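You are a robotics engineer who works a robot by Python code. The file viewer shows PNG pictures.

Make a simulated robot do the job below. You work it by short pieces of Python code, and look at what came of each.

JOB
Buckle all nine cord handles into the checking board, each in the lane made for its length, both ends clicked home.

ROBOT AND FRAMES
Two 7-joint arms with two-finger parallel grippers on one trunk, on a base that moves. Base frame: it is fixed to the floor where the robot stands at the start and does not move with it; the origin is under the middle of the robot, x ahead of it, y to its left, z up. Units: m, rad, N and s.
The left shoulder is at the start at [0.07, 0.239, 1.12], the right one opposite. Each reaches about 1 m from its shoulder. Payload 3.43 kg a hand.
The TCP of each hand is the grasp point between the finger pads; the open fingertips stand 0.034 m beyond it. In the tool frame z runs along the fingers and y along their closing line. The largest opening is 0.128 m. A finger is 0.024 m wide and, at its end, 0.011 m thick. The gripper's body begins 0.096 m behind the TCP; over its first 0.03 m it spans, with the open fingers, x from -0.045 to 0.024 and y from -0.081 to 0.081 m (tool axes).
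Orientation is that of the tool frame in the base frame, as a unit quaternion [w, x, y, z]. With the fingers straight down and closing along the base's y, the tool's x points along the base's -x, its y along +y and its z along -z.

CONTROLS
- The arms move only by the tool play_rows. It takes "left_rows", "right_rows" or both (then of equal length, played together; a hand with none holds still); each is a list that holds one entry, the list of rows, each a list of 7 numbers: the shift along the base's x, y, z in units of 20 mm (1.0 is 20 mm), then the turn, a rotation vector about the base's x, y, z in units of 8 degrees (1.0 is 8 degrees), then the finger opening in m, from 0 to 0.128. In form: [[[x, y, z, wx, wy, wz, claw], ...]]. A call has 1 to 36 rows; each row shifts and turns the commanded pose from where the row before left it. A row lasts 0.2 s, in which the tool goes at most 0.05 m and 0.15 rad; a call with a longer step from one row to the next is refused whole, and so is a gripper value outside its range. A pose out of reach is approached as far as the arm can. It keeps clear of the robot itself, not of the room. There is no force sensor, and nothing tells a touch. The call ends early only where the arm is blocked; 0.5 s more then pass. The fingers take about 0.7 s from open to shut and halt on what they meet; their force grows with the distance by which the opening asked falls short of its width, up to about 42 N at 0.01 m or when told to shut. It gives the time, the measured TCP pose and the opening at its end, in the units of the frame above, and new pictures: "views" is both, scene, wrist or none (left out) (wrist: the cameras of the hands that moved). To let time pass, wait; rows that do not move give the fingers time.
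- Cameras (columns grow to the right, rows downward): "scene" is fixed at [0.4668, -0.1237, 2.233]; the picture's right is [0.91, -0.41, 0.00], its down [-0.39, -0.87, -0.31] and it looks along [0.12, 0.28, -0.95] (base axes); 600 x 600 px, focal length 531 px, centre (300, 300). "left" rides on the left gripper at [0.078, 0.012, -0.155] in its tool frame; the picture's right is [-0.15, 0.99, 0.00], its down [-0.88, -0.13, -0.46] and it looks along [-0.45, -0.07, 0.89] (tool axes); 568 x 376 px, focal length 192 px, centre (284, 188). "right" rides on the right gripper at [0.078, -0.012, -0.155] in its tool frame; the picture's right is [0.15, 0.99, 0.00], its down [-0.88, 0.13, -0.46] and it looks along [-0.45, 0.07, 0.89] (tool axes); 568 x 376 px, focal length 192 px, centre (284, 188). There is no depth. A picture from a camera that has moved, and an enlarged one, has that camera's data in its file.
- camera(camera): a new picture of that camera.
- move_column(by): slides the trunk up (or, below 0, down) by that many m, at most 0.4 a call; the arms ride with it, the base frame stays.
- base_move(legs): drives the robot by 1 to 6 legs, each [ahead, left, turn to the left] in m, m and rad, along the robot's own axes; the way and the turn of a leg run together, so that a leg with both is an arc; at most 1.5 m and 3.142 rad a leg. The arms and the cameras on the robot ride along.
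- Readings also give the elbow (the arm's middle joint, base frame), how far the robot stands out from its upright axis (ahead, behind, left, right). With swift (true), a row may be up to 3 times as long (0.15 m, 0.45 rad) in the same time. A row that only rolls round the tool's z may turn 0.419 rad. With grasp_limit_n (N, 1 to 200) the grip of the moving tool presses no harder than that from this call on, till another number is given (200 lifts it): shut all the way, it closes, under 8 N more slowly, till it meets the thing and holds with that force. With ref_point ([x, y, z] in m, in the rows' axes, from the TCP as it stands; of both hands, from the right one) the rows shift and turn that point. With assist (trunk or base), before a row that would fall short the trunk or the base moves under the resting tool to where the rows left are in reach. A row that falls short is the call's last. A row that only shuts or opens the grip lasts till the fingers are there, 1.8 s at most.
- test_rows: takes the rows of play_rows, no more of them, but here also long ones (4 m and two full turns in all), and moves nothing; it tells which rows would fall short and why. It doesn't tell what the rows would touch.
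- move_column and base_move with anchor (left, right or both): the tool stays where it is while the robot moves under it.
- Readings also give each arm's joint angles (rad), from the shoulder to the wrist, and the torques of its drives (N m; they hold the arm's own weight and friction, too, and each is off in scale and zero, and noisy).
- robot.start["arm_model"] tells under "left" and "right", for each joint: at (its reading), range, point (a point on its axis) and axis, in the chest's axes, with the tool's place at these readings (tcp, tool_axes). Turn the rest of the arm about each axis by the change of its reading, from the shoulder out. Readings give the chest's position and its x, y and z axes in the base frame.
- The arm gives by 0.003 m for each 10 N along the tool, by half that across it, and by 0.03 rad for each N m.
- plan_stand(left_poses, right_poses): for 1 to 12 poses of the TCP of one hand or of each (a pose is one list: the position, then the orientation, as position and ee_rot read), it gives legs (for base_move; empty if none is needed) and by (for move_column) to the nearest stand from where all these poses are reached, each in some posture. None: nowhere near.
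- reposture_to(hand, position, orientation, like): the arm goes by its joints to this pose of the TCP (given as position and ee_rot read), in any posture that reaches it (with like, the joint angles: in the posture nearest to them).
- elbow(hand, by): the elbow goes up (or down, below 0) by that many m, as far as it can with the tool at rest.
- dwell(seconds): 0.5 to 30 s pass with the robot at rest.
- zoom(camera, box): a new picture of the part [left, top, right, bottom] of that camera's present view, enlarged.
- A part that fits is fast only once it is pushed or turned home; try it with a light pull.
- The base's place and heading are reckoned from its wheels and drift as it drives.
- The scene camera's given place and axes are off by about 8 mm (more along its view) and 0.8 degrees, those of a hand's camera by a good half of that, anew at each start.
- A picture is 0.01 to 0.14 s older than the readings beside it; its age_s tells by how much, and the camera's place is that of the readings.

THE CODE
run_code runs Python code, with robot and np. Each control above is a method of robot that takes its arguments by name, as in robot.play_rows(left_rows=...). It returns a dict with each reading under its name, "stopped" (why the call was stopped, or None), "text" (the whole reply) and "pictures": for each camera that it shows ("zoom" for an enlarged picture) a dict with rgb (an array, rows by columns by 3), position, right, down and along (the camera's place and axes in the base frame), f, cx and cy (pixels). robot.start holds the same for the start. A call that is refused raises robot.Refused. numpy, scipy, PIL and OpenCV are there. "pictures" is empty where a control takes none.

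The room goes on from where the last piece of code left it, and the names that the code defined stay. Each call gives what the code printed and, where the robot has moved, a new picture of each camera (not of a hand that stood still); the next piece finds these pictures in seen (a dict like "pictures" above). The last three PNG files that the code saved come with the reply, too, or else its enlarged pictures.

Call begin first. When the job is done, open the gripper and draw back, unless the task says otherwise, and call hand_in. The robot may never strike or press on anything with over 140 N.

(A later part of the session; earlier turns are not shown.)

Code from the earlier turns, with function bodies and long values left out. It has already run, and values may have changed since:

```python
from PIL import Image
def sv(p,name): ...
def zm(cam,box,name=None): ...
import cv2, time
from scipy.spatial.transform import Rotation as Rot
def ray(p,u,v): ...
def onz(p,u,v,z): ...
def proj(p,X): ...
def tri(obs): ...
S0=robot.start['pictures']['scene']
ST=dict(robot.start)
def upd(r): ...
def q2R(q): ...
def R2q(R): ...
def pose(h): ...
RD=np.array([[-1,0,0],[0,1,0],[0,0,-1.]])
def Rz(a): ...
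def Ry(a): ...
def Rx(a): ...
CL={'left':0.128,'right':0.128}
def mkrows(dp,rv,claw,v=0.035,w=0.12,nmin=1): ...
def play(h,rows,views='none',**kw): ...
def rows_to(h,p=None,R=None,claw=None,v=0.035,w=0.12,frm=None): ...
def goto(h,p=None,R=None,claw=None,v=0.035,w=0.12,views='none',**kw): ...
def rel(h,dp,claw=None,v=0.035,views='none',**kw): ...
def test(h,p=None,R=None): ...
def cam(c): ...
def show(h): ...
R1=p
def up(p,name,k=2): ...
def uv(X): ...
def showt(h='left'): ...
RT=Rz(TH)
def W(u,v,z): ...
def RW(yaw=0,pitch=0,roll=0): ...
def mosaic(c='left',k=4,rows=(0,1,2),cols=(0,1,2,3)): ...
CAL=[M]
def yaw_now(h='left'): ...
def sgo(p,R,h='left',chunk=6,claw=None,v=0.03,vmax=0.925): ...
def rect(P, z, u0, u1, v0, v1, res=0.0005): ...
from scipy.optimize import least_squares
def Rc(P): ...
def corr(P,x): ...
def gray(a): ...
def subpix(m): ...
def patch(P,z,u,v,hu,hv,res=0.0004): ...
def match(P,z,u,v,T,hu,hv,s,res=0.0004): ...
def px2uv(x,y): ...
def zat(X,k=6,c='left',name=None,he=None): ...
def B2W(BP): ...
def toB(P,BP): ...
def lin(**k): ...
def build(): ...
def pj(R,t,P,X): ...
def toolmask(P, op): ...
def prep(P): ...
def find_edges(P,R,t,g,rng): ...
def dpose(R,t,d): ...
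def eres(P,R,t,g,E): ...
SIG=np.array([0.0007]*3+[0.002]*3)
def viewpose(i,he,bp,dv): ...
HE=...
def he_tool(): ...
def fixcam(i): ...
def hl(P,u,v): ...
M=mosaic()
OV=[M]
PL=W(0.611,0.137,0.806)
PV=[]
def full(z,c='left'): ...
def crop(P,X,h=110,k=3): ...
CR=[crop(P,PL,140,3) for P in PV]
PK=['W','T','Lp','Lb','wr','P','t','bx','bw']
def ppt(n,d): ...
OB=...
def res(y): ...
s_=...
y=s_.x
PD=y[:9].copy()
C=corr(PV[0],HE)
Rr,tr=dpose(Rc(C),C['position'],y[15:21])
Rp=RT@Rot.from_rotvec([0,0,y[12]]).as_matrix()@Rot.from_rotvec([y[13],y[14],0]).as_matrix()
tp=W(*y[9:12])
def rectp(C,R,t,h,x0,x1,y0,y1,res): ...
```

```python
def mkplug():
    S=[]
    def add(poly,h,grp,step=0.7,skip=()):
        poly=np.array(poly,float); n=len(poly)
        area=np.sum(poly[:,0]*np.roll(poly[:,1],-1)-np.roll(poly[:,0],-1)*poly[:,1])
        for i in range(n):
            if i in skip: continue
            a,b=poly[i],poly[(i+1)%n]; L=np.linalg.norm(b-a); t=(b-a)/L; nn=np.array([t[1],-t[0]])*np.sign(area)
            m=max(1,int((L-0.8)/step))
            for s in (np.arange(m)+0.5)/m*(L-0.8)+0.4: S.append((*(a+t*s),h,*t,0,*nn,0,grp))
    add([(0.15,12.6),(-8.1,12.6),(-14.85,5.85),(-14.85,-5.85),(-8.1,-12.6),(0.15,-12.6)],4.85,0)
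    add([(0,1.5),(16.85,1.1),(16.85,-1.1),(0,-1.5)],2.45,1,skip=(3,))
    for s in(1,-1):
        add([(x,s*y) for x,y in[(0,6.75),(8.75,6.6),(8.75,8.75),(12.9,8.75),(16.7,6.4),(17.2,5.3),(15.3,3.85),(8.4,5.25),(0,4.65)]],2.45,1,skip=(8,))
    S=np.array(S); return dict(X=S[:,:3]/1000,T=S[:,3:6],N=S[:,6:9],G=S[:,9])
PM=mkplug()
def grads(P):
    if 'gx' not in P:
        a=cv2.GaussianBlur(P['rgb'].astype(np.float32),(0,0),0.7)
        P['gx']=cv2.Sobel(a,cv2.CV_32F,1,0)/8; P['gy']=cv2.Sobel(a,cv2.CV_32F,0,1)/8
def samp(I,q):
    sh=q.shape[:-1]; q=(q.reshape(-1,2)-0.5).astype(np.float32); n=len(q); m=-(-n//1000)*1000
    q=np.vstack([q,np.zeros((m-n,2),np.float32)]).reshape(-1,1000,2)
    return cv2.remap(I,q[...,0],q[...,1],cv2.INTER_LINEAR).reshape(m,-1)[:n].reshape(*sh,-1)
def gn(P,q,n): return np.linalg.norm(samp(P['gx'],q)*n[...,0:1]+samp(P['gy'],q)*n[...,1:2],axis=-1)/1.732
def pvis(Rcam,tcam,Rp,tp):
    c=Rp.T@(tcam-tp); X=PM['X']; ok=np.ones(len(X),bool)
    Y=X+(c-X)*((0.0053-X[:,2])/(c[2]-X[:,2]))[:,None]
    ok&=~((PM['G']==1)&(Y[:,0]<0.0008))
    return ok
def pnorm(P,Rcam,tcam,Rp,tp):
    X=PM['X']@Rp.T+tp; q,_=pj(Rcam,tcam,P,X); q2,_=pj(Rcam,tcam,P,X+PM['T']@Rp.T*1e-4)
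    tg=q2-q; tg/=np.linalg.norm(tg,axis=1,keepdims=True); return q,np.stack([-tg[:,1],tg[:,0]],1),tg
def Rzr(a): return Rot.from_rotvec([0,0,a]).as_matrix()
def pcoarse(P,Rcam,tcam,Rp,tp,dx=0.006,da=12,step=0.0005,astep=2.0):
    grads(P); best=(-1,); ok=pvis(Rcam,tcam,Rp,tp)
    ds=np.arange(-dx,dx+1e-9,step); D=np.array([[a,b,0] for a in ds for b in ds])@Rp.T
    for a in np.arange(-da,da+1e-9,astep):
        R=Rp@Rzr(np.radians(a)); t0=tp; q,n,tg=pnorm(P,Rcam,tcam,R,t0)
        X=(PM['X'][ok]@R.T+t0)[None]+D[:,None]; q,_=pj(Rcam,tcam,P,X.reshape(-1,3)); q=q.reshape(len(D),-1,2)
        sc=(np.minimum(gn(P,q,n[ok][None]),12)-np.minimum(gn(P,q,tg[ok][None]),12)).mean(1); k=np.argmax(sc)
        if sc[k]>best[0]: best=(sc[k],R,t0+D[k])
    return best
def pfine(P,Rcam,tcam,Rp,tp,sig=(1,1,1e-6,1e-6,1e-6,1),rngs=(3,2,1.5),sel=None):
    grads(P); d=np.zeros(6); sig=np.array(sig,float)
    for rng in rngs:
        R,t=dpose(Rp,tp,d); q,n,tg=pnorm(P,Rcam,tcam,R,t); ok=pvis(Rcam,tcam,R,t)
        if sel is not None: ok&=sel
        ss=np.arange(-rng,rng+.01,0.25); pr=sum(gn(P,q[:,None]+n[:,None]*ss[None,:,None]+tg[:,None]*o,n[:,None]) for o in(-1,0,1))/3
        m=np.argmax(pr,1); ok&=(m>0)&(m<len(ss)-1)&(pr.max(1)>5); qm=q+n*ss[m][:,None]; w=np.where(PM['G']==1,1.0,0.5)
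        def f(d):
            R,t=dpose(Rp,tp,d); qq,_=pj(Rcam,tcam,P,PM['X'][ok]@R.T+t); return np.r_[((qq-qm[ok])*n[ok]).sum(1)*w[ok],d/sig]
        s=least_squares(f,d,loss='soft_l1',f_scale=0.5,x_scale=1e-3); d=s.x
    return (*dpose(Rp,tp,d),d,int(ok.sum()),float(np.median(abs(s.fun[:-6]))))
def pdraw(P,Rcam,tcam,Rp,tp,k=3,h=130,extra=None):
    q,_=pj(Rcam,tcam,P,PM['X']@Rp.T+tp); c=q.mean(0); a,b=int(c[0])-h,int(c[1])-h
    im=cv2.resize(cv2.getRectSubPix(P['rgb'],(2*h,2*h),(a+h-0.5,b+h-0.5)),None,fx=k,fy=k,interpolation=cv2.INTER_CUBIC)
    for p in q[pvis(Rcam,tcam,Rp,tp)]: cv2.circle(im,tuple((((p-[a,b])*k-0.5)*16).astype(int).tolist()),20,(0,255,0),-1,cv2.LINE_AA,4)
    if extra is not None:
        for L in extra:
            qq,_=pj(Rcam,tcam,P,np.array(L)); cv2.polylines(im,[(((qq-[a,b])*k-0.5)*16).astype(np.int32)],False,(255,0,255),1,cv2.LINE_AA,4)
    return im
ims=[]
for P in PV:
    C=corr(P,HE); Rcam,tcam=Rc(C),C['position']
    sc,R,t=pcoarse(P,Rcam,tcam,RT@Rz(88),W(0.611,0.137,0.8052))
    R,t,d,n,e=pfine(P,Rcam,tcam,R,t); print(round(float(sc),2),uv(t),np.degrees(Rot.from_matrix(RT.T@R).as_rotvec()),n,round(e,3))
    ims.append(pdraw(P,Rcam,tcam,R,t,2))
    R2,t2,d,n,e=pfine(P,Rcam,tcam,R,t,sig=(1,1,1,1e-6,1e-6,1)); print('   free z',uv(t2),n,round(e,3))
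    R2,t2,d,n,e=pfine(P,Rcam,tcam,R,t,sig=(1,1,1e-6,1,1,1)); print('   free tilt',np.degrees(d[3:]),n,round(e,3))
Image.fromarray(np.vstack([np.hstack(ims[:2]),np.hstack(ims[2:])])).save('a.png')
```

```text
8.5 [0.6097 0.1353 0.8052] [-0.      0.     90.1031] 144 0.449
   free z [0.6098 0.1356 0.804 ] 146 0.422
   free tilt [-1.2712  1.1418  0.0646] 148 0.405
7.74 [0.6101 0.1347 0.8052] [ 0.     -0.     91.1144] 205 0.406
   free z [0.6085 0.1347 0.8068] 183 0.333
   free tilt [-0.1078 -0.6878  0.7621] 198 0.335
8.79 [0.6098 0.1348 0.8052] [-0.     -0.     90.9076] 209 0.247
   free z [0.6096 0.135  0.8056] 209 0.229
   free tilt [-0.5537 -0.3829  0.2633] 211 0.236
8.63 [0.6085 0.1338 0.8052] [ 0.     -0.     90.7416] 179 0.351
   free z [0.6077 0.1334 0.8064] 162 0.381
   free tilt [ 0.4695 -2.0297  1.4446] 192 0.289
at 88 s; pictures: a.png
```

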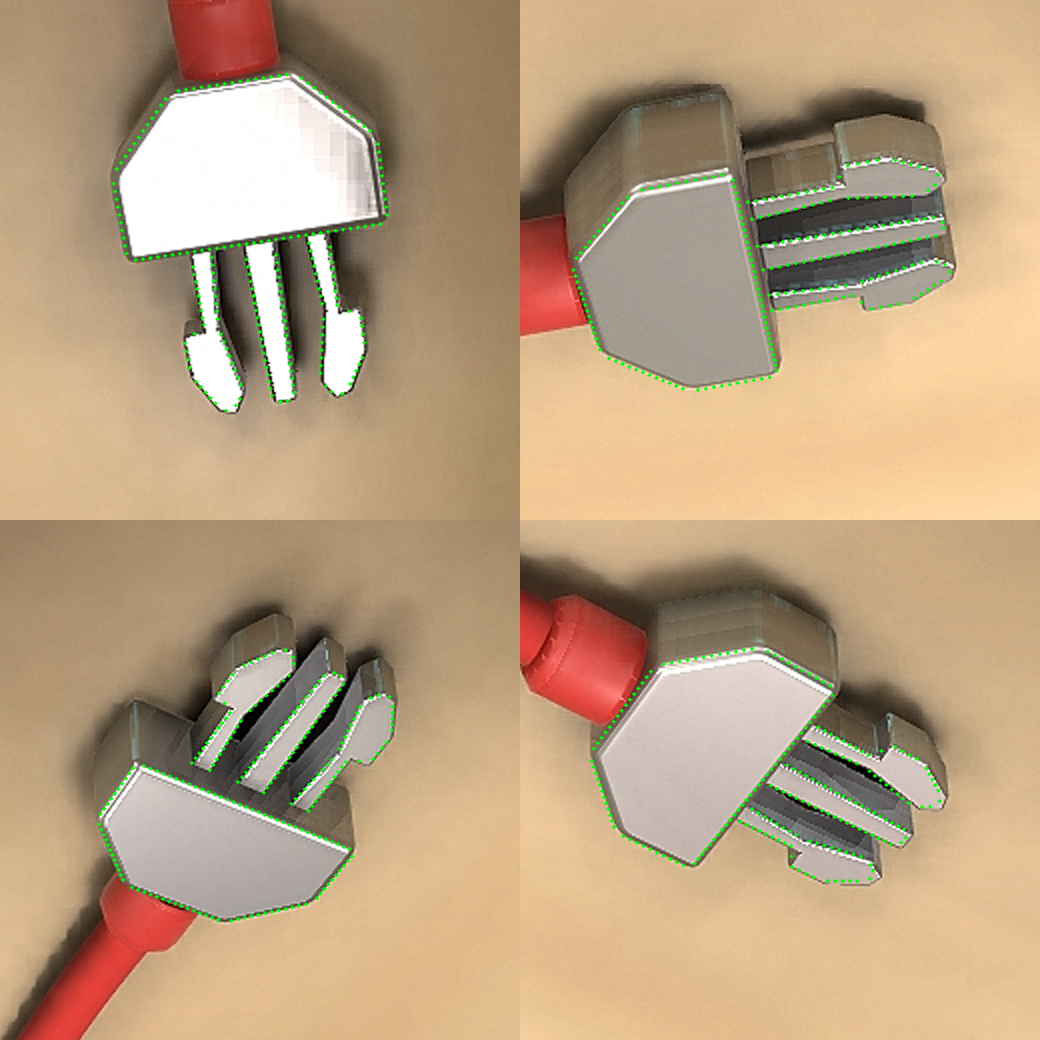

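```python
ok=sgo(W(0.6096,0.1349-0.0127,0.86),RW(90.8),claw=0.04); play('left',[[0,0,0,0,0,0,0.04]]*2); showt()
def ztool(Xt=(-0.012,0,0.03),k=6):
    Rt,tt=he_tool(); a,b=pj(Rt,tt,dict(cx=284,cy=188,f=192),np.array([Xt]))[0][0]; w,h=568/k,376/k
    return full(robot.zoom(camera='left',box=[float(a-w/2),float(b-h/2),float(a+w/2),float(b+h/2)])['pictures']['zoom'])
def fingerlines(op):
    return [[[x,s*op/2,z] for x,z in((-0.012,0.0),(-0.012,0.034),(0.012,0.034),(0.012,0.0))] for s in(-1,1)]
def drawl(P,R,t,Ls,k=2,col=(255,0,255),im=None):
    if im is None: im=cv2.resize(P['rgb'],None,fx=k,fy=k,interpolation=cv2.INTER_CUBIC)
    for L in Ls:
        qq,_=pj(R,t,P,np.array(L,float)); cv2.polylines(im,[((qq*k-0.5)*16).astype(np.int32)],False,col,1,cv2.LINE_AA,4)
    return im
F1=ztool((0,0,0.04)); Image.fromarray(drawl(F1,*he_tool(),fingerlines(ST['left_opening']))).save('a.png'); print(F1['f'],F1['cx'],F1['cy'])
```

```text
left uvz [0.6097 0.1237 0.8604] rv [ 0.16  0.24 90.6 ] open 0.0399 q [ 1.309  0.12  -1.621  1.703 -1.836  1.522  0.033] elb [0.5847 0.4593 1.12  ]
1151.3 295.7 283.6
at 91 s; pictures: scene, left, a.png
```

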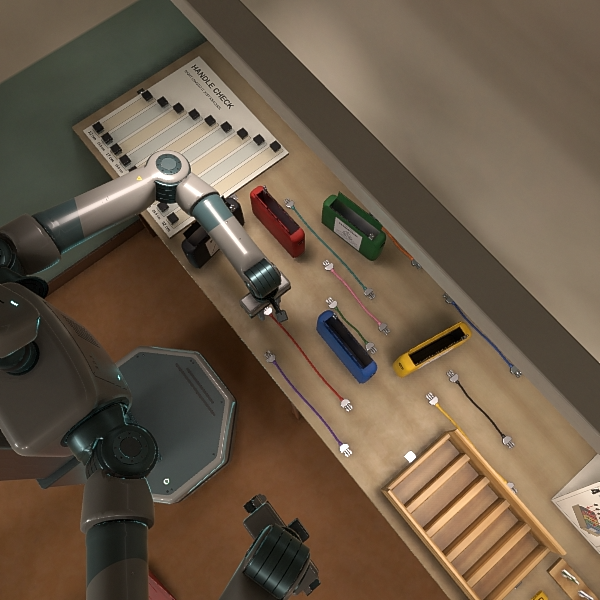

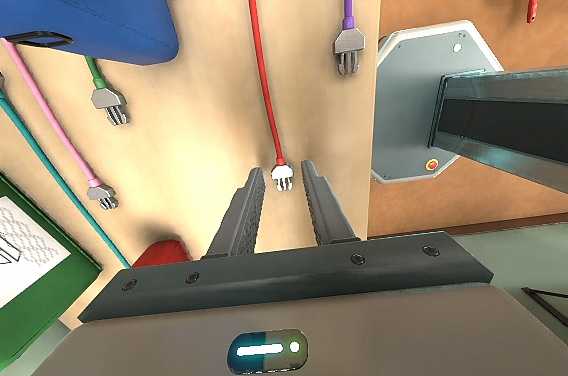

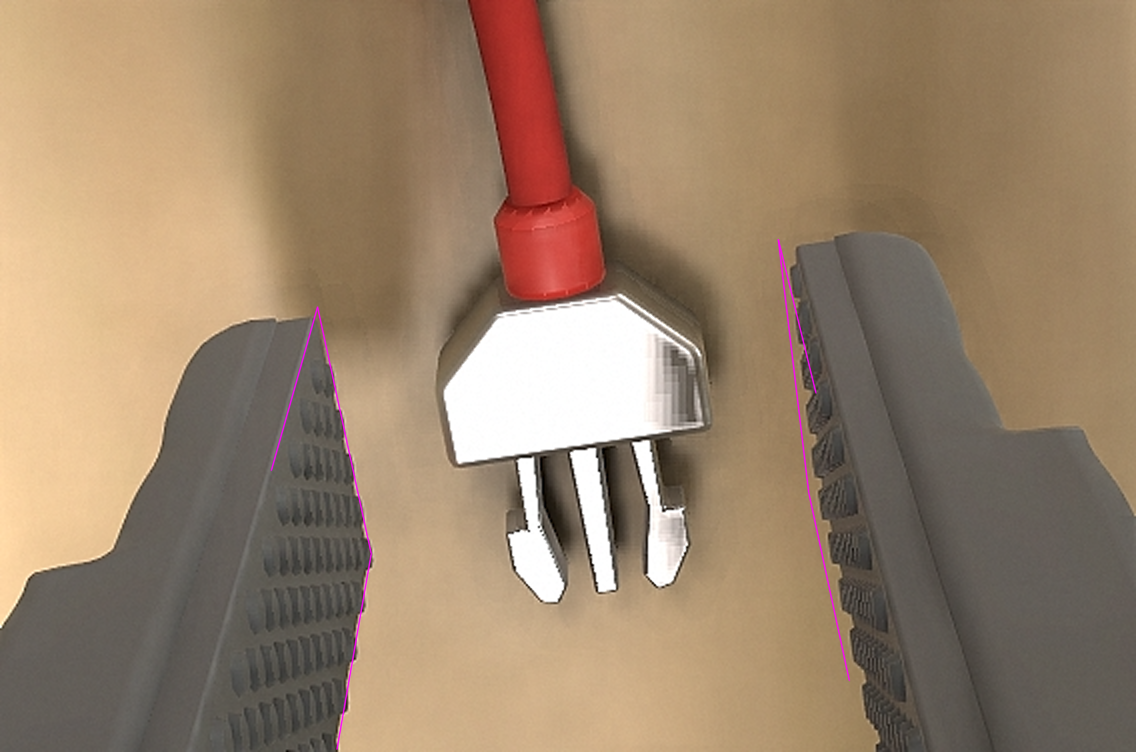

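```python
tn=np.array([0.0772,0.0113,-0.1541])
def toolcam(P,dy=0):
    Rt,tt=he_tool(); Q={k:P[k] for k in('f','cx','cy')}; Q['position']=tt+[0,dy,0]; Q['right'],Q['down'],Q['along']=Rt.T; return Q
print(tri([(toolcam(CAL[0],0.064),878.0,692.3),(toolcam(F1,0.01995),157,159)]))
print(tri([(toolcam(CAL[0],-0.064),1379.3,620),(toolcam(F1,-0.01995),398.5,123)]))
print(tri([(toolcam(CAL[0],0.064),760+432/3,660+333/3),(toolcam(F1,0.01995),369/2,562/2)]))
def tool_from_cam(Rcam,tcam):
    Rt,tt=he_tool(); R=Rcam@Rt.T; return R,tcam-R@tt
def toolest(P):
    # tool pose in the odometry frame: mean of the camera's and the TCP's readings
    C=corr(P,HE); R1,t1=tool_from_cam(Rc(C),C['position']); t2,R2=P['tcp']
    return Rot.from_matrix(np.array([R1,R2])).mean().as_matrix(),0.5*(t1+t2)
def camof(R,t):
    Rt,tt=he_tool(); return R@Rt,t+R@tt
R,t=toolest(F1); Rcam,tcam=camof(R,t)
sc,Rp,tp=pcoarse(F1,Rcam,tcam,RT@Rz(90),W(0.61,0.135,0.8052),dx=0.003,da=4); Rp,tp,d,n,e=pfine(F1,Rcam,tcam,Rp,tp)
print(sc,uv(tp),R.T@(tp-t),np.degrees(Rot.from_matrix(R.T@Rp@RD.T).as_rotvec()),uv(t))
```

```text
(array([ 0.011 , -0.0011,  0.0342]), [0.0001, 0.0001])
(array([0.011 , 0.0008, 0.034 ]), [0.0001, 0.0001])
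(array([-0.0125, -0.0009,  0.0338]), [0.0002, 0.0002])
8.023678953800854 [0.6107 0.1354 0.8052] [-0.0116 -0.0009  0.0548] [ 0.3176 -0.05    1.2299] [0.6102 0.1238 0.86  ]
at 91 s; pictures: none, as the robot has not moved
```

```python
tn=np.array([0.0779,0.0114,-0.1541])
def relR(h,dp,rv,claw=None,v=0.03,w=0.12,**kw):
    return play(h,mkrows(np.array(dp,float),np.array(rv,float),CL[h] if claw is None else claw,v,w),**kw)
def see_plug(Rg,tg,dx=0.003,da=4,sig=(1,1,1e-6,1e-6,1e-6,1),step=0.0005):
    R,t=pose('left'); R,t=t,R
    P=ztool(R.T@(tg-t)); R,t=toolest(P); Rcam,tcam=camof(R,t)
    sc,Rp,tp=pcoarse(P,Rcam,tcam,Rg,tg,dx=dx,da=da,step=step); Rp,tp,d,n,e=pfine(P,Rcam,tcam,Rp,tp,sig=sig)
    return dict(P=P,R=R,t=t,Rcam=Rcam,tcam=tcam,Rp=Rp,tp=tp,sc=sc,n=n,e=e,pt=R.T@(tp-t))
BACK=0.0127
def yawof(Rp): return np.arctan2(Rp[1,0],Rp[0,0])
def want(s,h,arr=1):
    # tool pose for the grasp, h above the table-touch height; arr=1: prongs away from the camera
    Rw=Rzr(yawof(s['Rp'])+(0 if arr==1 else np.pi))@RD
    tw=s['tp']-BACK*Rzr(yawof(s['Rp']))[:,0]+[0,0,0.0287+h]
    return Rw,tw
def correct(s,h,arr=1,**kw):
    Rw,tw=want(s,h,arr); dp=tw-s['t']; rv=Rot.from_matrix(Rw@s['R'].T).as_rotvec()
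    relR('left',dp,rv,**kw); return dp,np.degrees(rv)
s=see_plug(Rp,tp); print(correct(s,0.008,v=0.01))
s=see_plug(s['Rp'],s['tp']); print(s['pt'],uv(s['t']),s['sc']); print(correct(s,0.003,v=0.01))
for i in range(5):
    s=see_plug(s['Rp'],s['tp'],dx=0.002,da=2); q=pj(s['Rcam'],s['tcam'],s['P'],s['tp'][None])[0][0]-[s['P']['cx'],s['P']['cy']]
    print(i,s['pt'],uv(s['t']),'img',q,'tq',ST['left_joint torques'])
    if i<4: rel('left',[0,0,-0.001])
Image.fromarray(drawl(s['P'],*he_tool(),fingerlines(ST['left_opening']))).save('a.png')
```

```text
(array([ 0.0007, -0.0018, -0.0181]), array([ 0.1261, -0.2958, -1.7763]))
[-0.0135  0.0002  0.037 ] [0.6096 0.1211 0.8421] 7.718957097442434
(array([-0.0001,  0.0009, -0.0052]), array([-0.1904,  0.0707,  1.0245]))
0 [-0.0121 -0.0001  0.0316] [0.6099 0.1219 0.8368] img [  2.204  -12.4413] tq [24.6, -1.95, 8.25, 3.74, 0.01, -0.25, -0.06]
1 [-0.0122  0.      0.0313] [0.6099 0.1219 0.8365] img [  2.8108 -10.8854] tq [24.3, -2.35, 7.97, 3.68, -0.01, -0.26, -0.14]
2 [-0.012   0.0002  0.0297] [0.6097 0.1237 0.8349] img [ 3.7268 -8.4274] tq [24.59, -2.78, 8.31, 3.84, 0.07, -0.22, -0.11]
3 [-0.012   0.0002  0.0296] [0.6096 0.1236 0.8348] img [ 3.6698 -7.9466] tq [24.32, -2.86, 8.12, 3.79, -0.01, -0.25, -0.15]
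4 [-0.0123  0.0004  0.0285] [0.6098 0.1211 0.8337] img [ 5.2274 -4.05  ] tq [23.64, -2.76, 7.65, 3.42, 0.03, -0.37, -0.13]
at 94 s; pictures: scene, left, a.png
```

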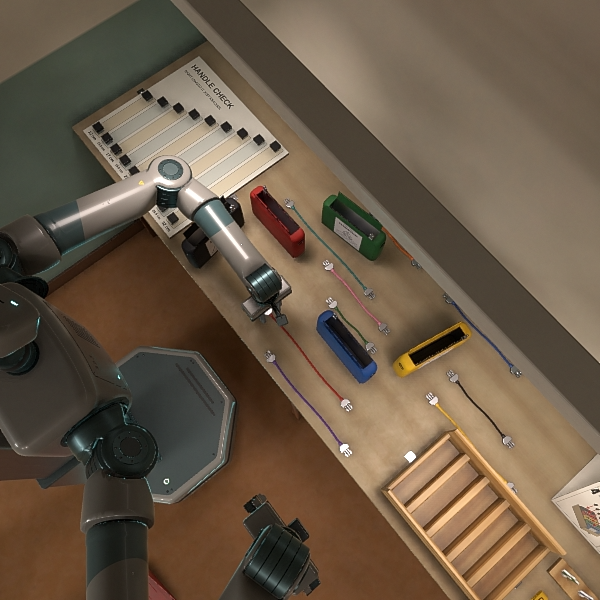

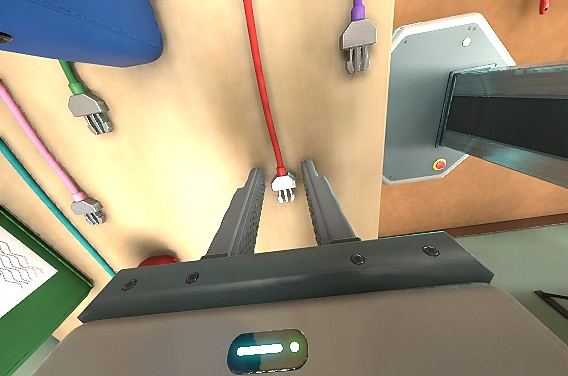

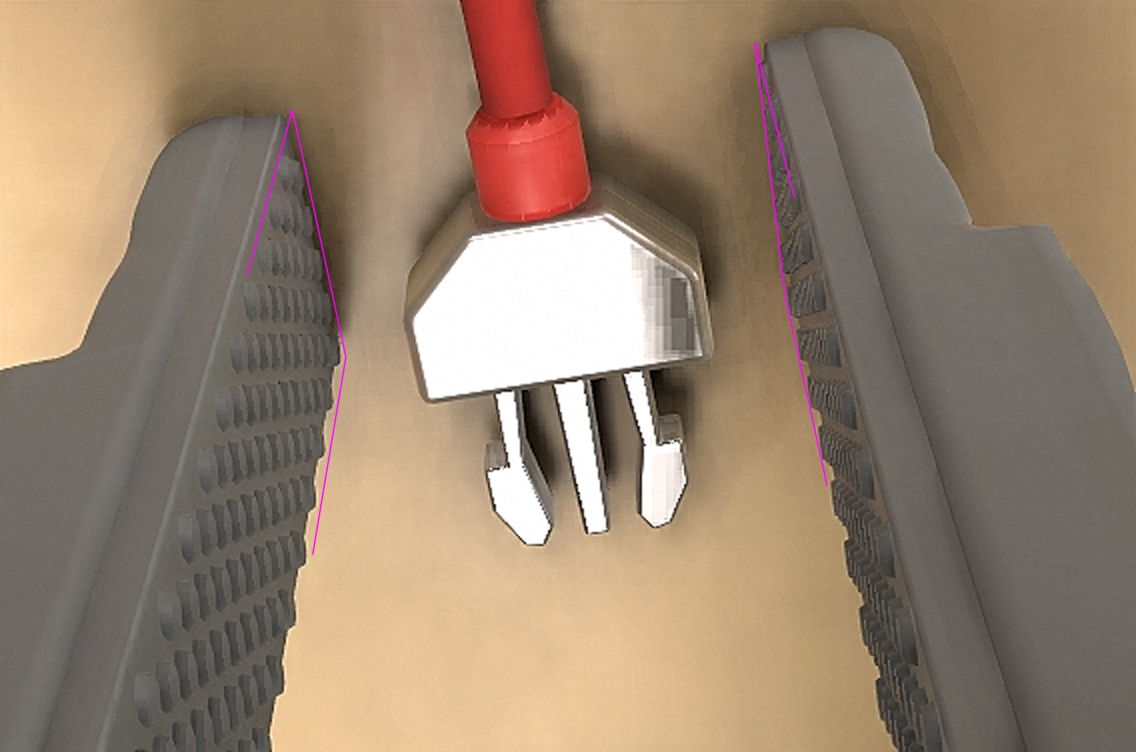

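```python
for i in range(2):
    rel('left',[0,0,-0.001])
    s=see_plug(s['Rp'],s['tp'],dx=0.002,da=2); q=pj(s['Rcam'],s['tcam'],s['P'],s['tp'][None])[0][0]-[s['P']['cx'],s['P']['cy']]
    print(i,s['pt'],uv(s['t']),'img',q,'tq',ST['left_joint torques'])
```

```text
0 [-0.0125  0.0004  0.0285] [0.6098 0.1211 0.8337] img [ 5.3953 -3.136 ] tq [22.74, -1.85, 7.09, 4.1, 0.06, -0.3, -0.08]
1 [-0.0126  0.0003  0.0288] [0.6102 0.1216 0.8339] img [ 5.0002 -3.0729] tq [21.43, -1.95, 6.47, 3.92, 0.2, -0.31, -0.14]
at 95 s; pictures: scene, 349_zoom.png, 351_zoom.png
```

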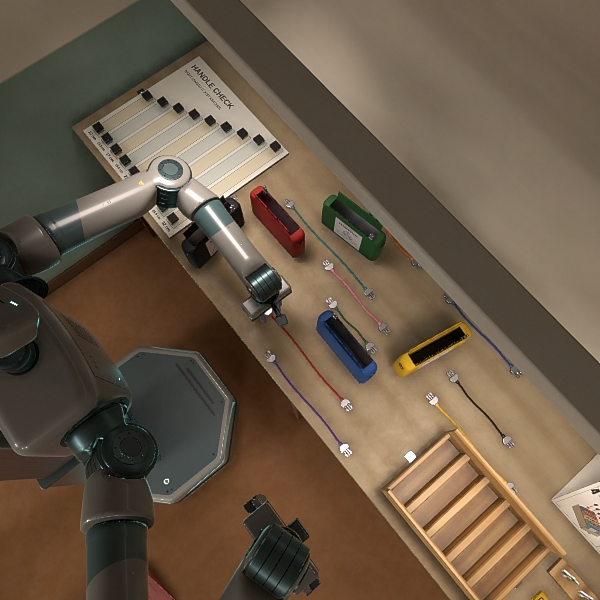

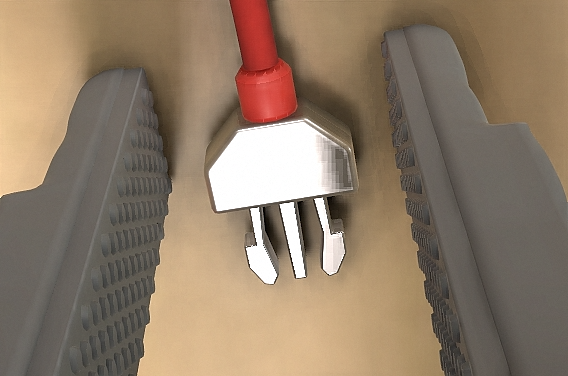

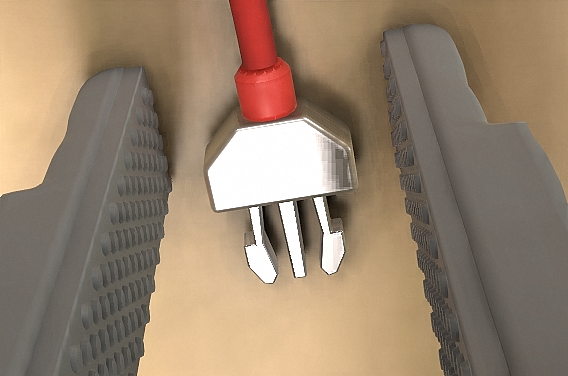

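```python
rel('left',[0,0,0.0007])
def grip(c,h='left',**kw): return play(h,[[0,0,0,0,0,0,c]],**kw)
grip(0.0); print(ST['left_opening'])
ZP=0.0286
def inhand(arr=1,guess=None,free=False):
    P=ztool((-0.012*(1 if arr==1 else -1),0,0.028)); Rt,tt=he_tool()
    Rg=RD.copy() if arr==1 else RD@Rz(180); tg=np.array([-BACK if arr==1 else BACK,0,ZP])
    if guess is not None: Rg,tg=guess
    sc,Rp,tp=pcoarse(P,Rt,tt,Rg,tg,dx=0.002,da=3,step=0.0004,astep=1.0); Rp,tp,d,n,e=pfine(P,Rt,tt,Rp,tp)
    R2,t2,d2,n2,e2=pfine(P,Rt,tt,Rp,tp,sig=(1,1,1,1e-6,1e-6,1))
    R3,t3,d3,n3,e3=pfine(P,Rt,tt,Rp,tp,sig=(1,1,1e-6,1e-6,1,1))
    print('inhand',(tp*1000).round(2),'yaw',round(np.degrees(Rot.from_matrix(Rg.T@Rp).as_rotvec())[2],2),'sc',round(float(sc),1),n,round(e,2),'| free z',round(t2[2]*1000,2),round(e2,2),'| free pitch',round(np.degrees(d3[4]),2),round(e3,2))
    return dict(P=P,R=Rp,t=tp,im=pdraw(P,Rt,tt,Rp,tp,2,150))
H1=inhand()
rel('left',[0,0,0.03],v=0.01); H2=inhand()
Image.fromarray(np.hstack([H1['im'],H2['im']])).save('a.png'); showt()
```

```text
0.0247
inhand [-12.74   0.41  28.6 ] yaw -0.99 sc 7.2 132 0.39 | free z 29.25 0.37 | free pitch -0.11 0.4
inhand [-12.76   0.3   28.6 ] yaw 1.04 sc 7.6 115 0.23 | free z 29.42 0.39 | free pitch 0.15 0.4
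left uvz [0.6099 0.1221 0.86  ] rv [ 0.13 -0.02 89.86] open 0.0247 q [ 1.312  0.115 -1.623  1.702 -1.838  1.524  0.021] elb [0.5841 0.4601 1.123 ]
at 97 s; pictures: scene, left, a.png
```

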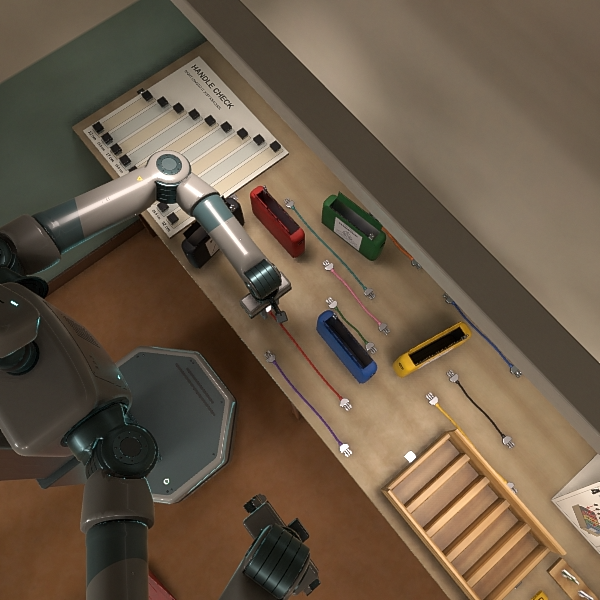

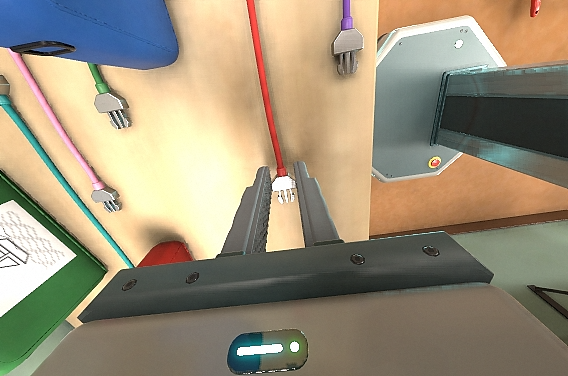

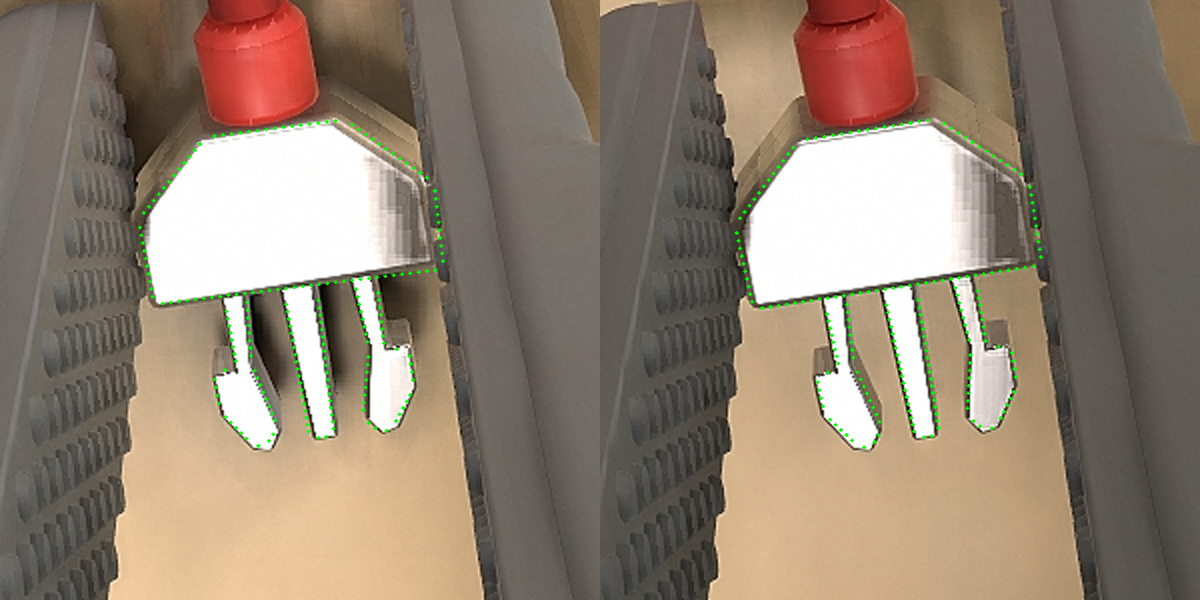

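```python
ok=sgo(W(0.61,0.06,0.96),RW(90),v=0.02); showt()
ok=sgo(W(0.61,-0.02,1.06),RW(90),v=0.02); showt()
def rcam_at(X,k=3,name=None,c='right'):
    P0=cam(c); a,b=proj(P0,X); H0,W0=P0['rgb'].shape[:2]; w,h=W0/k,H0/k
    l=np.clip(a-w/2,0,W0-w); t=np.clip(b-h/2,0,H0-h)
    z=robot.zoom(camera=c,box=[float(l),float(t),float(l+w),float(t+h)])['pictures']['zoom']
    if name: sv(z,name)
    return z
z=rcam_at(W(0.61,-0.1,0.9),3,'a.png',c='scene')
z=rcam_at(W(0.61,-0.1,0.9),2,'b.png')
```

```text
left uvz [0.6099 0.0603 0.9611] rv [-0.39 -0.08 89.86] open 0.0247 q [ 1.445 -0.024 -1.517  1.621 -1.7    1.63   0.059] elb [0.5973 0.3994 1.1831]
left uvz [ 0.6102 -0.0207  1.0603] rv [ 0.14  0.11 90.27] open 0.0247 q [ 1.616 -0.225 -1.442  1.361 -1.553  1.693  0.019] elb [0.5819 0.3151 1.2563]
at 102 s; pictures: scene, left, a.png, b.png
```

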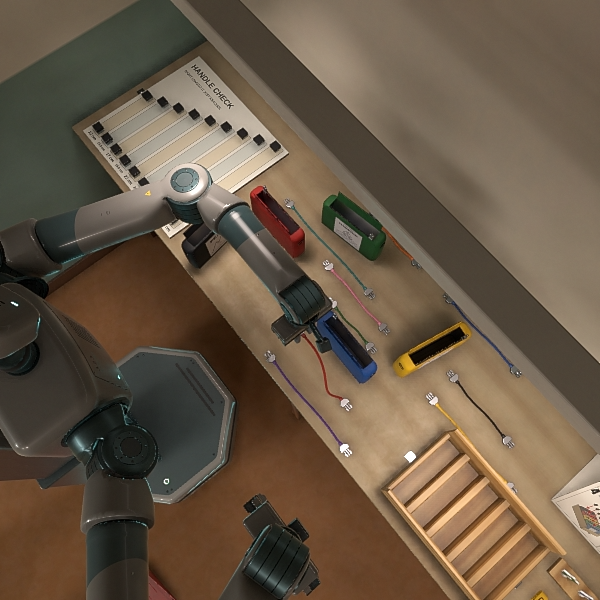

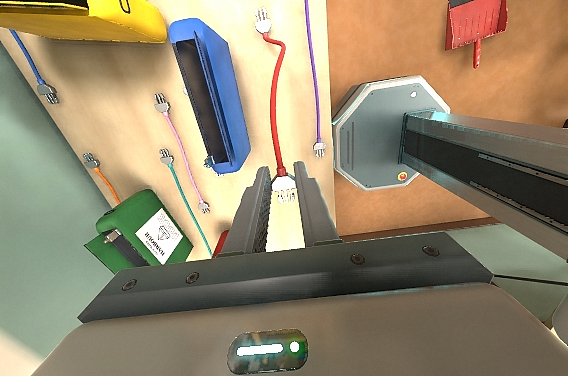

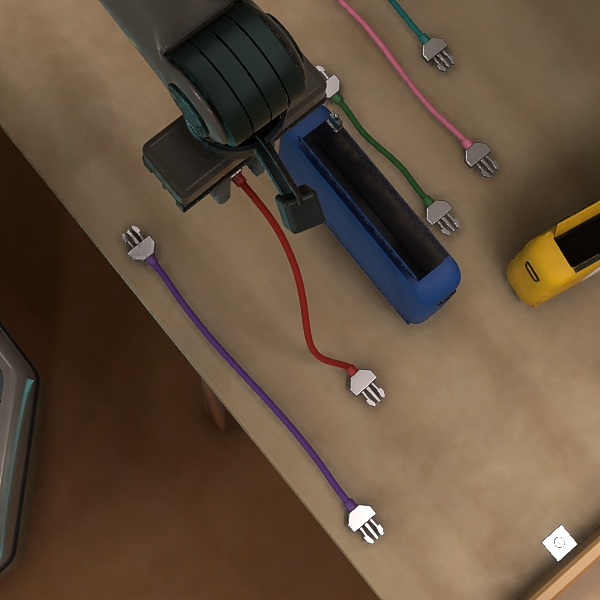

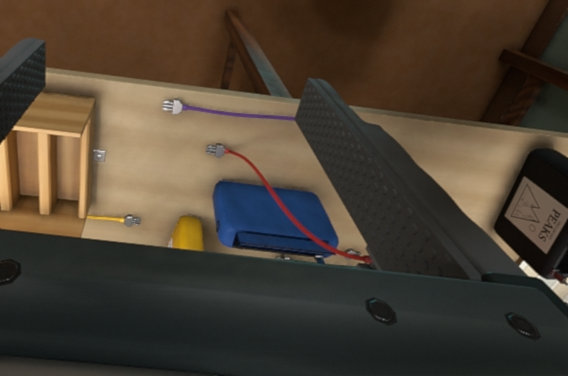

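```python
def onu(P,a,b,u):
    o,d=ray(P,a,b); o=uv(o); d=uv(d); return o+d*(u-o[0])/d[0]
for px in[(517.5,280),(340+528/6,190),(243,0),(600,366)]: print('band/wall',onu(S0,*px,1.07))
zs=onu(S0,517.5,280,1.07)[2]
print('dark/light',uv(onz(S0,430+95/6,280,zs)),'light/table',uv(onz(S0,430+28/6,280,zs)))
print('brace foot',onu(R1,277,222,1.075),'green line',onu(R1,400,78,1.075))
z=zm('scene',[400,150,600,350]); Image.fromarray(np.clip(255*(z['rgb']/255.)**0.6,0,255).astype(np.uint8)).save('a.png')
Image.fromarray(OV[0]['rgb'][:1128]).resize((1136,564),Image.LANCZOS).save('b.png')
```

```text
band/wall [ 1.07   -0.2305  1.0862]
band/wall [1.07   0.0687 1.0866]
band/wall [1.07   0.8102 1.1025]
band/wall [ 1.07   -0.4851  1.0768]
dark/light [ 0.9421 -0.1269  1.0862] light/table [ 0.9222 -0.1107  1.0862]
brace foot [ 1.075  -0.6847  1.6591] green line [ 1.075  -0.3673  1.0413]
at 102 s; pictures: a.png, b.png
```

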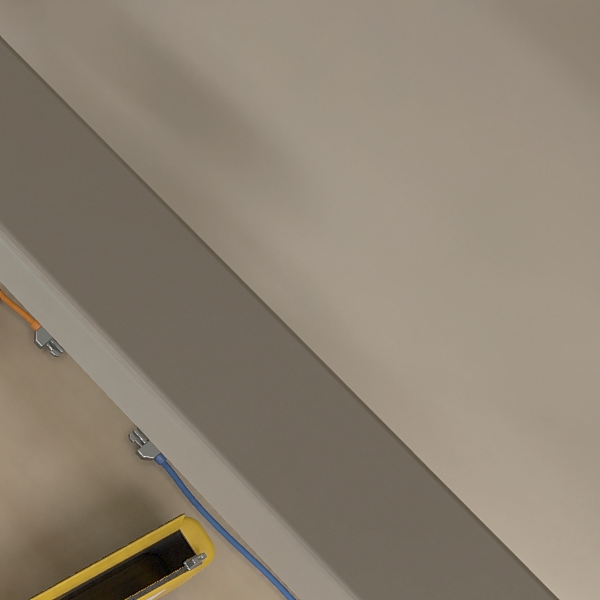

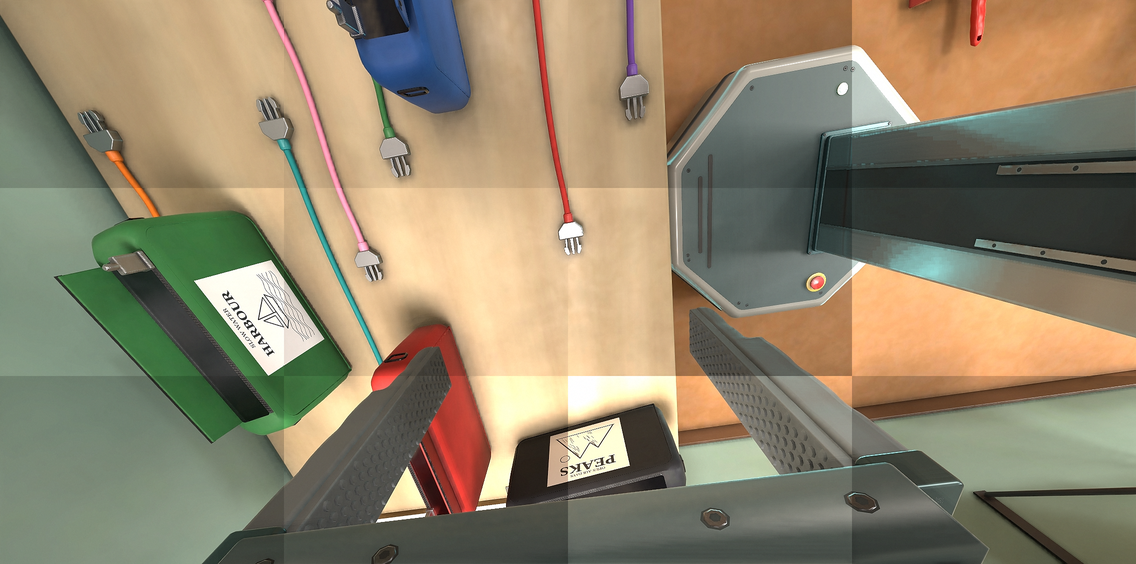

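```python
print(test('right',W(0.50,-0.55,1.32),RW(0,-60)))
r=goto('right',W(0.50,-0.55,1.30),RW(0,-60)); showt('right')
print(test('right',W(0.52,-0.55,1.36),RW(0,-120)))
r=goto('right',W(0.52,-0.55,1.36),RW(0,-120)); showt('right')
U1=cam('right'); up(U1,'a.png')
```

```text
right hand would fall short: row 2, 3 (row 2: joint 6, 7 at its end (1 is at the shoulder); short by 0.02 m and 0.07 rad; another posture of the arm reaches the last pose; with assist the robot looks for a place from which the rows are in reach)
right uvz [ 0.4318 -0.4532  1.2769] rv [ -0.02 -35.82  -0.38] open 0.1277 q [ 2.525  1.82  -1.447  1.95  -1.489  2.012 -2.993] elb [ 0.1252 -0.4594  1.1743]
right hand would fall short: row 1, 2, 3 (row 1: joint 6, 7 at its end (1 is at the shoulder); short by 0.049 m and 0.454 rad; another posture of the arm reaches the last pose; with assist the robot looks for a place from which the rows are in reach)
right uvz [ 0.432  -0.4539  1.2769] rv [ -0.39 -36.87  -0.33] open 0.1277 q [ 2.616  1.845 -1.527  1.97  -1.513  2.011 -3.002] elb [ 0.132  -0.4604  1.1689]
at 107 s; pictures: scene, right, a.png
```

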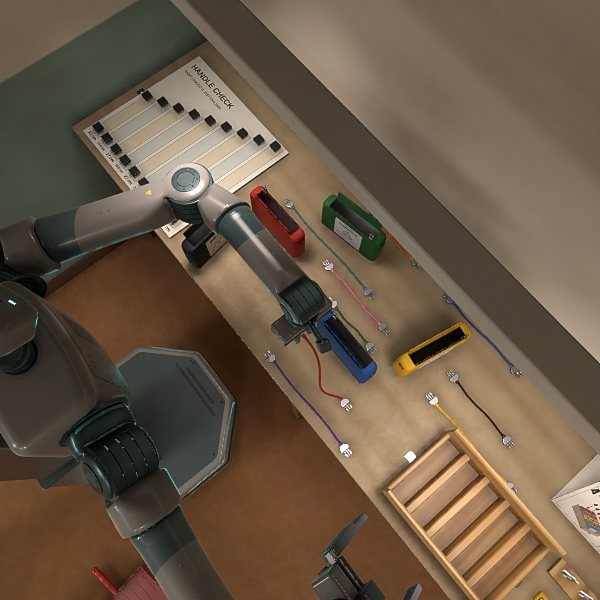

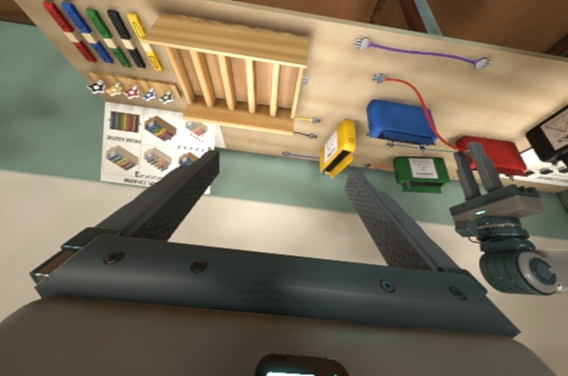

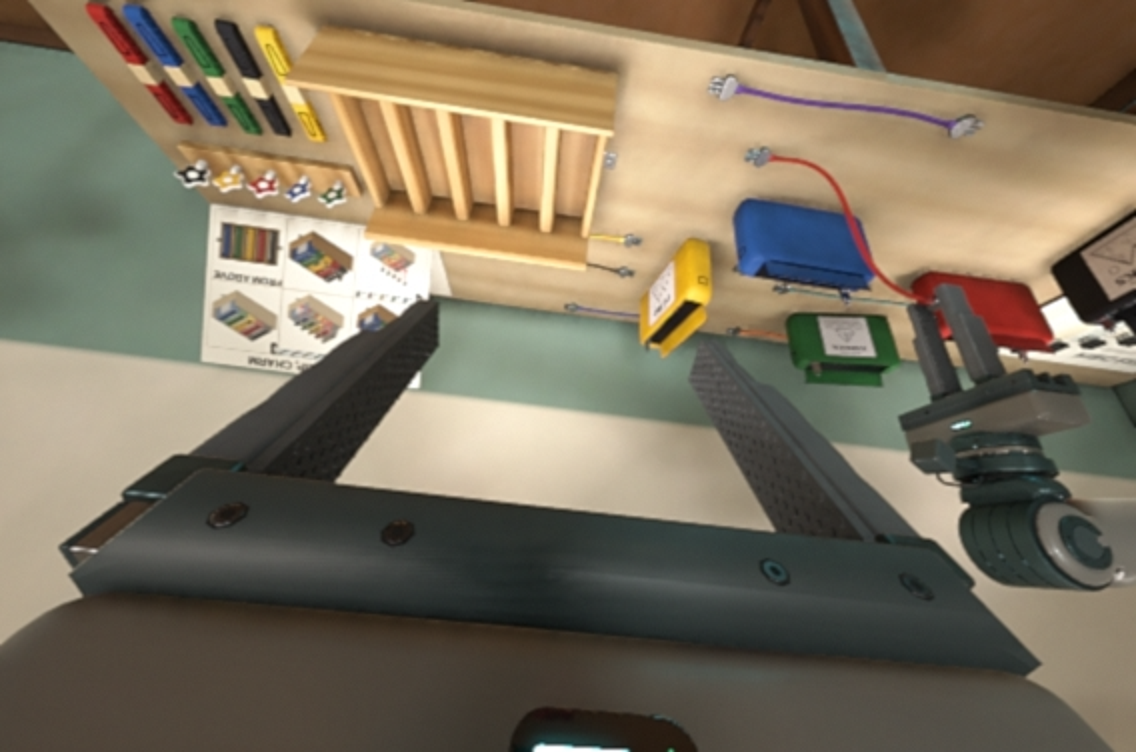

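```python
r=upd(robot.elbow(hand='right',by=0.3)); showt('right')
print(test('right',W(0.52,-0.45,1.33),RW(0,-80)))
print(test('right',W(0.52,-0.45,1.38),RW(0,-120)))
```

```text
right uvz [ 0.4317 -0.4538  1.2774] rv [ -0.39 -36.87  -0.33] open 0.1277 q [ 2.616  1.845 -1.525  1.97  -1.511  2.011 -3.002] elb [ 0.132  -0.4604  1.1689]
right hand would fall short: row 1, 2 (row 1: joint 6, 7 at its end (1 is at the shoulder); short by 0.046 m and 0.332 rad; another posture of the arm reaches the last pose; with assist the robot looks for a place from which the rows are in reach)
right hand would fall short: row 1, 2, 3 (row 1: joint 6, 7 at its end (1 is at the shoulder); short by 0.033 m and 0.367 rad; another posture of the arm reaches the last pose; with assist the robot looks for a place from which the rows are in reach)
at 107 s; pictures: scene
```

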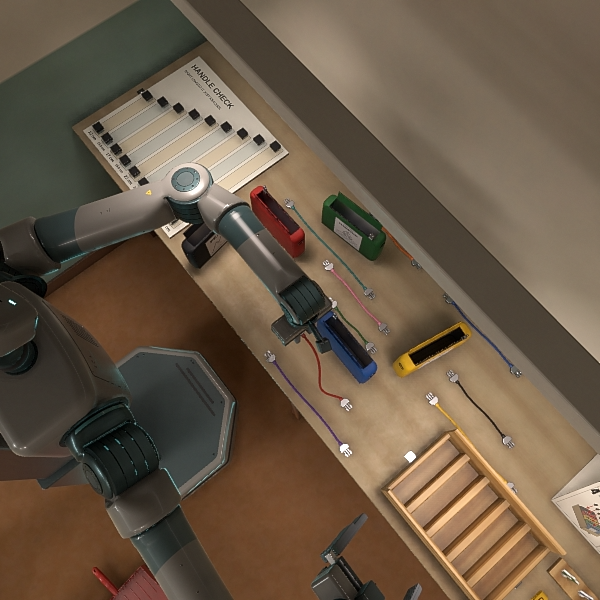

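```python
try:
    r=upd(robot.reposture_to(hand='right',position=[float(a) for a in W(0.58,-0.45,1.30)],orientation=[float(a) for a in R2q(RW(-10,-85))],like=[-0.168,1.895,0.447,2.272,-2.615,0.801,-1.641]))
    print(r['stopped']); showt('right')
    print(test('right',W(0.58,-0.45,1.38),RW(-10,-120)))
except robot.Refused as e: print('refused',e)
```

```text
None
right uvz [ 0.5805 -0.4509  1.2993] rv [ -7.44 -84.49  -8.13] open 0.1277 q [ 1.244  2.07  -1.134  2.19  -2.595  0.356 -1.901] elb [ 0.0098 -0.4271  1.3089]
every row is in reach
at 112 s; pictures: scene, right
```

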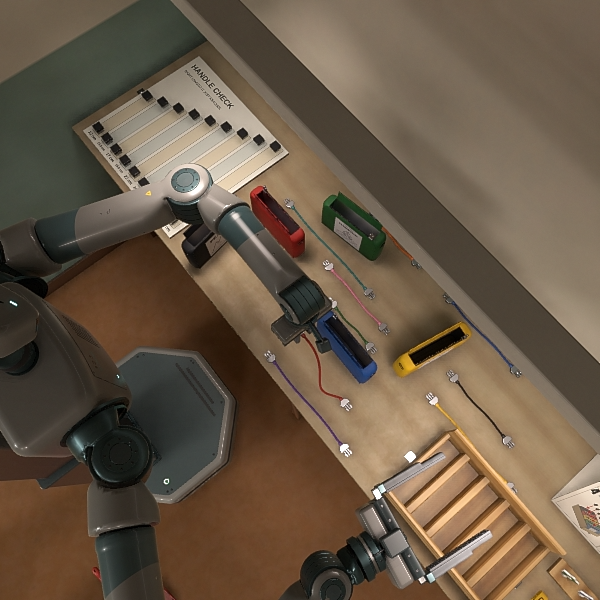

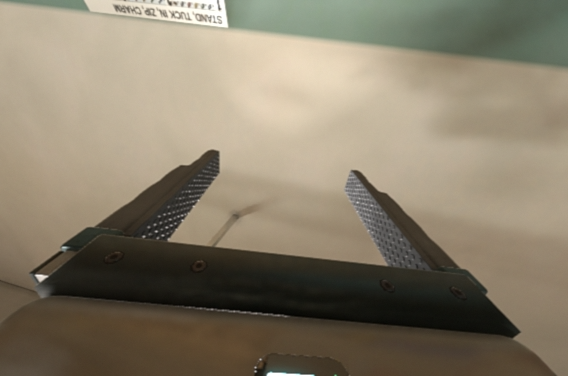

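```python
r=goto('right',W(0.56,-0.45,1.40),RW(-10,-130)); showt('right')
U1=cam('right'); up(U1,'a.png'); print(uv(U1['position']))
```

```text
right uvz [ 0.5589 -0.4483  1.4009] rv [ -11.14 -129.67   -5.34] open 0.1277 q [ 2.925  2.197 -2.201  2.149 -2.878  0.218 -2.307] elb [ 0.1435 -0.4025  1.0061]
[ 0.4885 -0.4475  1.2422]
at 114 s; pictures: scene, right, a.png
```

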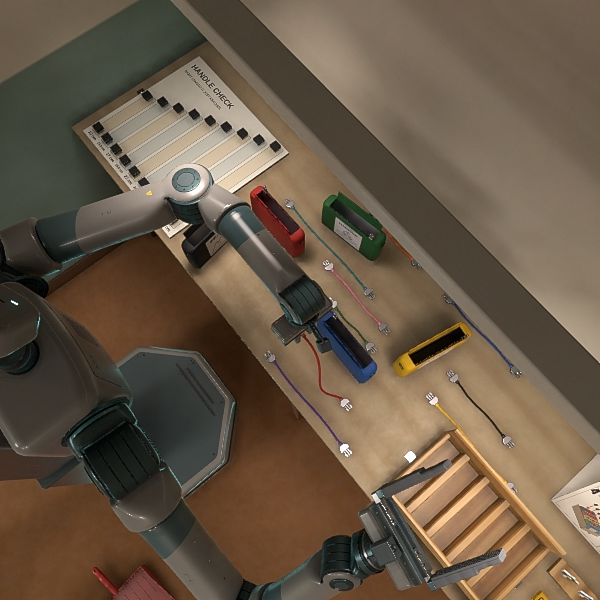

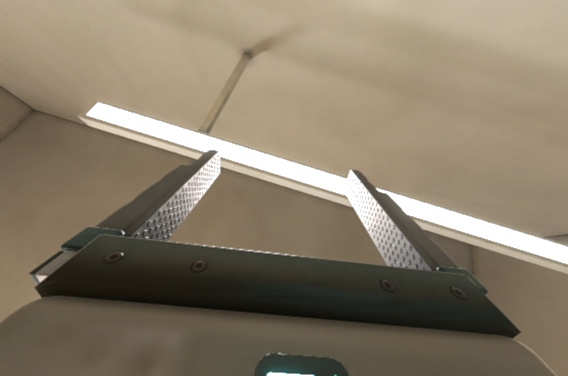

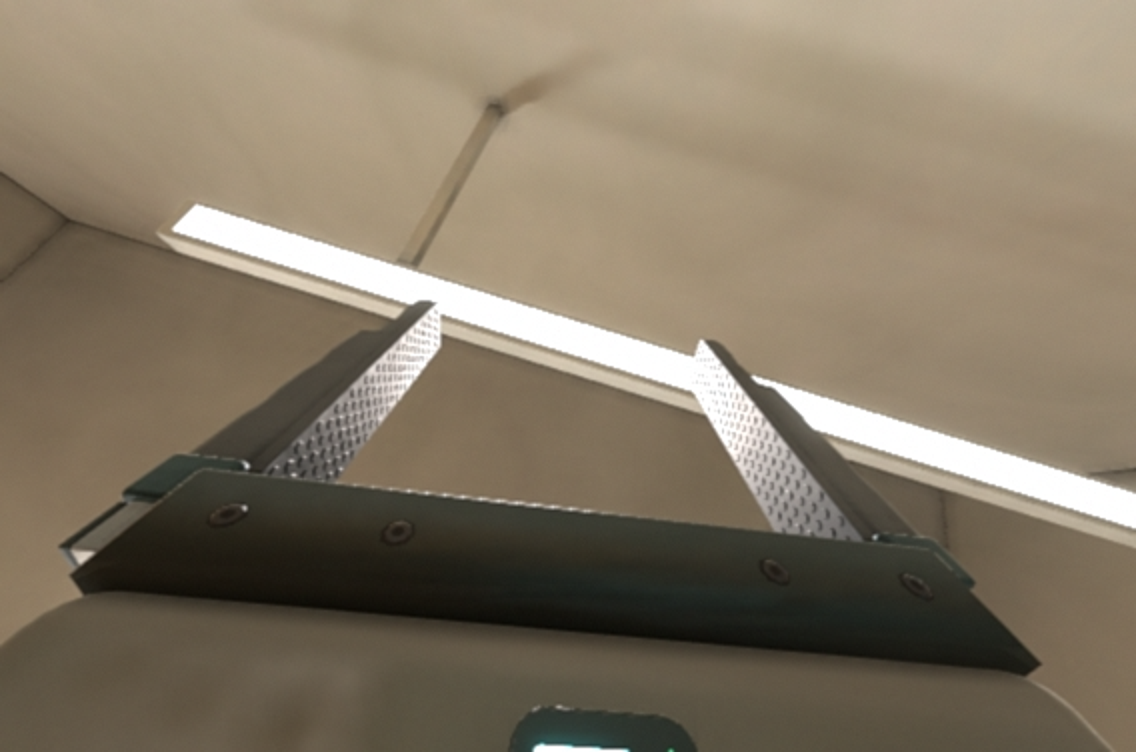

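```python
def uz(P,a,b):
    o,d=ray(P,a,b); return uv(o)[[0,2]],uv(d)[[0,2]]
o1,d1=uz(U1,600/2,362/2); o2,d2=uz(S0,430+28/6,280); t=np.linalg.solve(np.c_[d1,-d2],o2-o1); L=o1+t[0]*d1; print('near bottom edge',L)
print('far bottom edge',uv(onz(U1,600/2,325/2,L[1])),'end',uv(onz(U1,196/2,205/2,L[1])),'bracket',onu(U1,497/2,107/2,1.075))
r=goto('right',W(0.58,-0.45,1.30),RW(-10,-85)); showt('right')
try:
    r=upd(robot.reposture_to(hand='right',position=[float(a) for a in W(0.40,-0.22,1.20)],orientation=[float(a) for a in R2q(RW(0))],like=[0.086,2.161,0.218,2.267,-0.927,1.414,-2.456]))
    print(r['stopped']); showt('right')
except robot.Refused as e: print('refused',e)
```

```text
near bottom edge [0.6833 1.6306]
far bottom edge [ 0.73   -0.4294  1.6306] end [ 0.7311 -0.9273  1.6306] bracket [ 1.075  -0.6775  1.6516]
right uvz [ 0.581  -0.4492  1.2994] rv [ -7.51 -85.04  -7.71] open 0.1277 q [ 2.122  1.998 -1.634  2.192 -2.15   0.684 -2.576] elb [ 0.0486 -0.4395  1.1608]
None
right uvz [ 0.4005 -0.22    1.2005] rv [ 0.23 -0.03 -0.18] open 0.1277 q [ 0.391  1.88   0.134  2.4   -0.979  1.695 -2.306] elb [ 0.1527 -0.4426  1.3792]
at 121 s; pictures: scene, right
```

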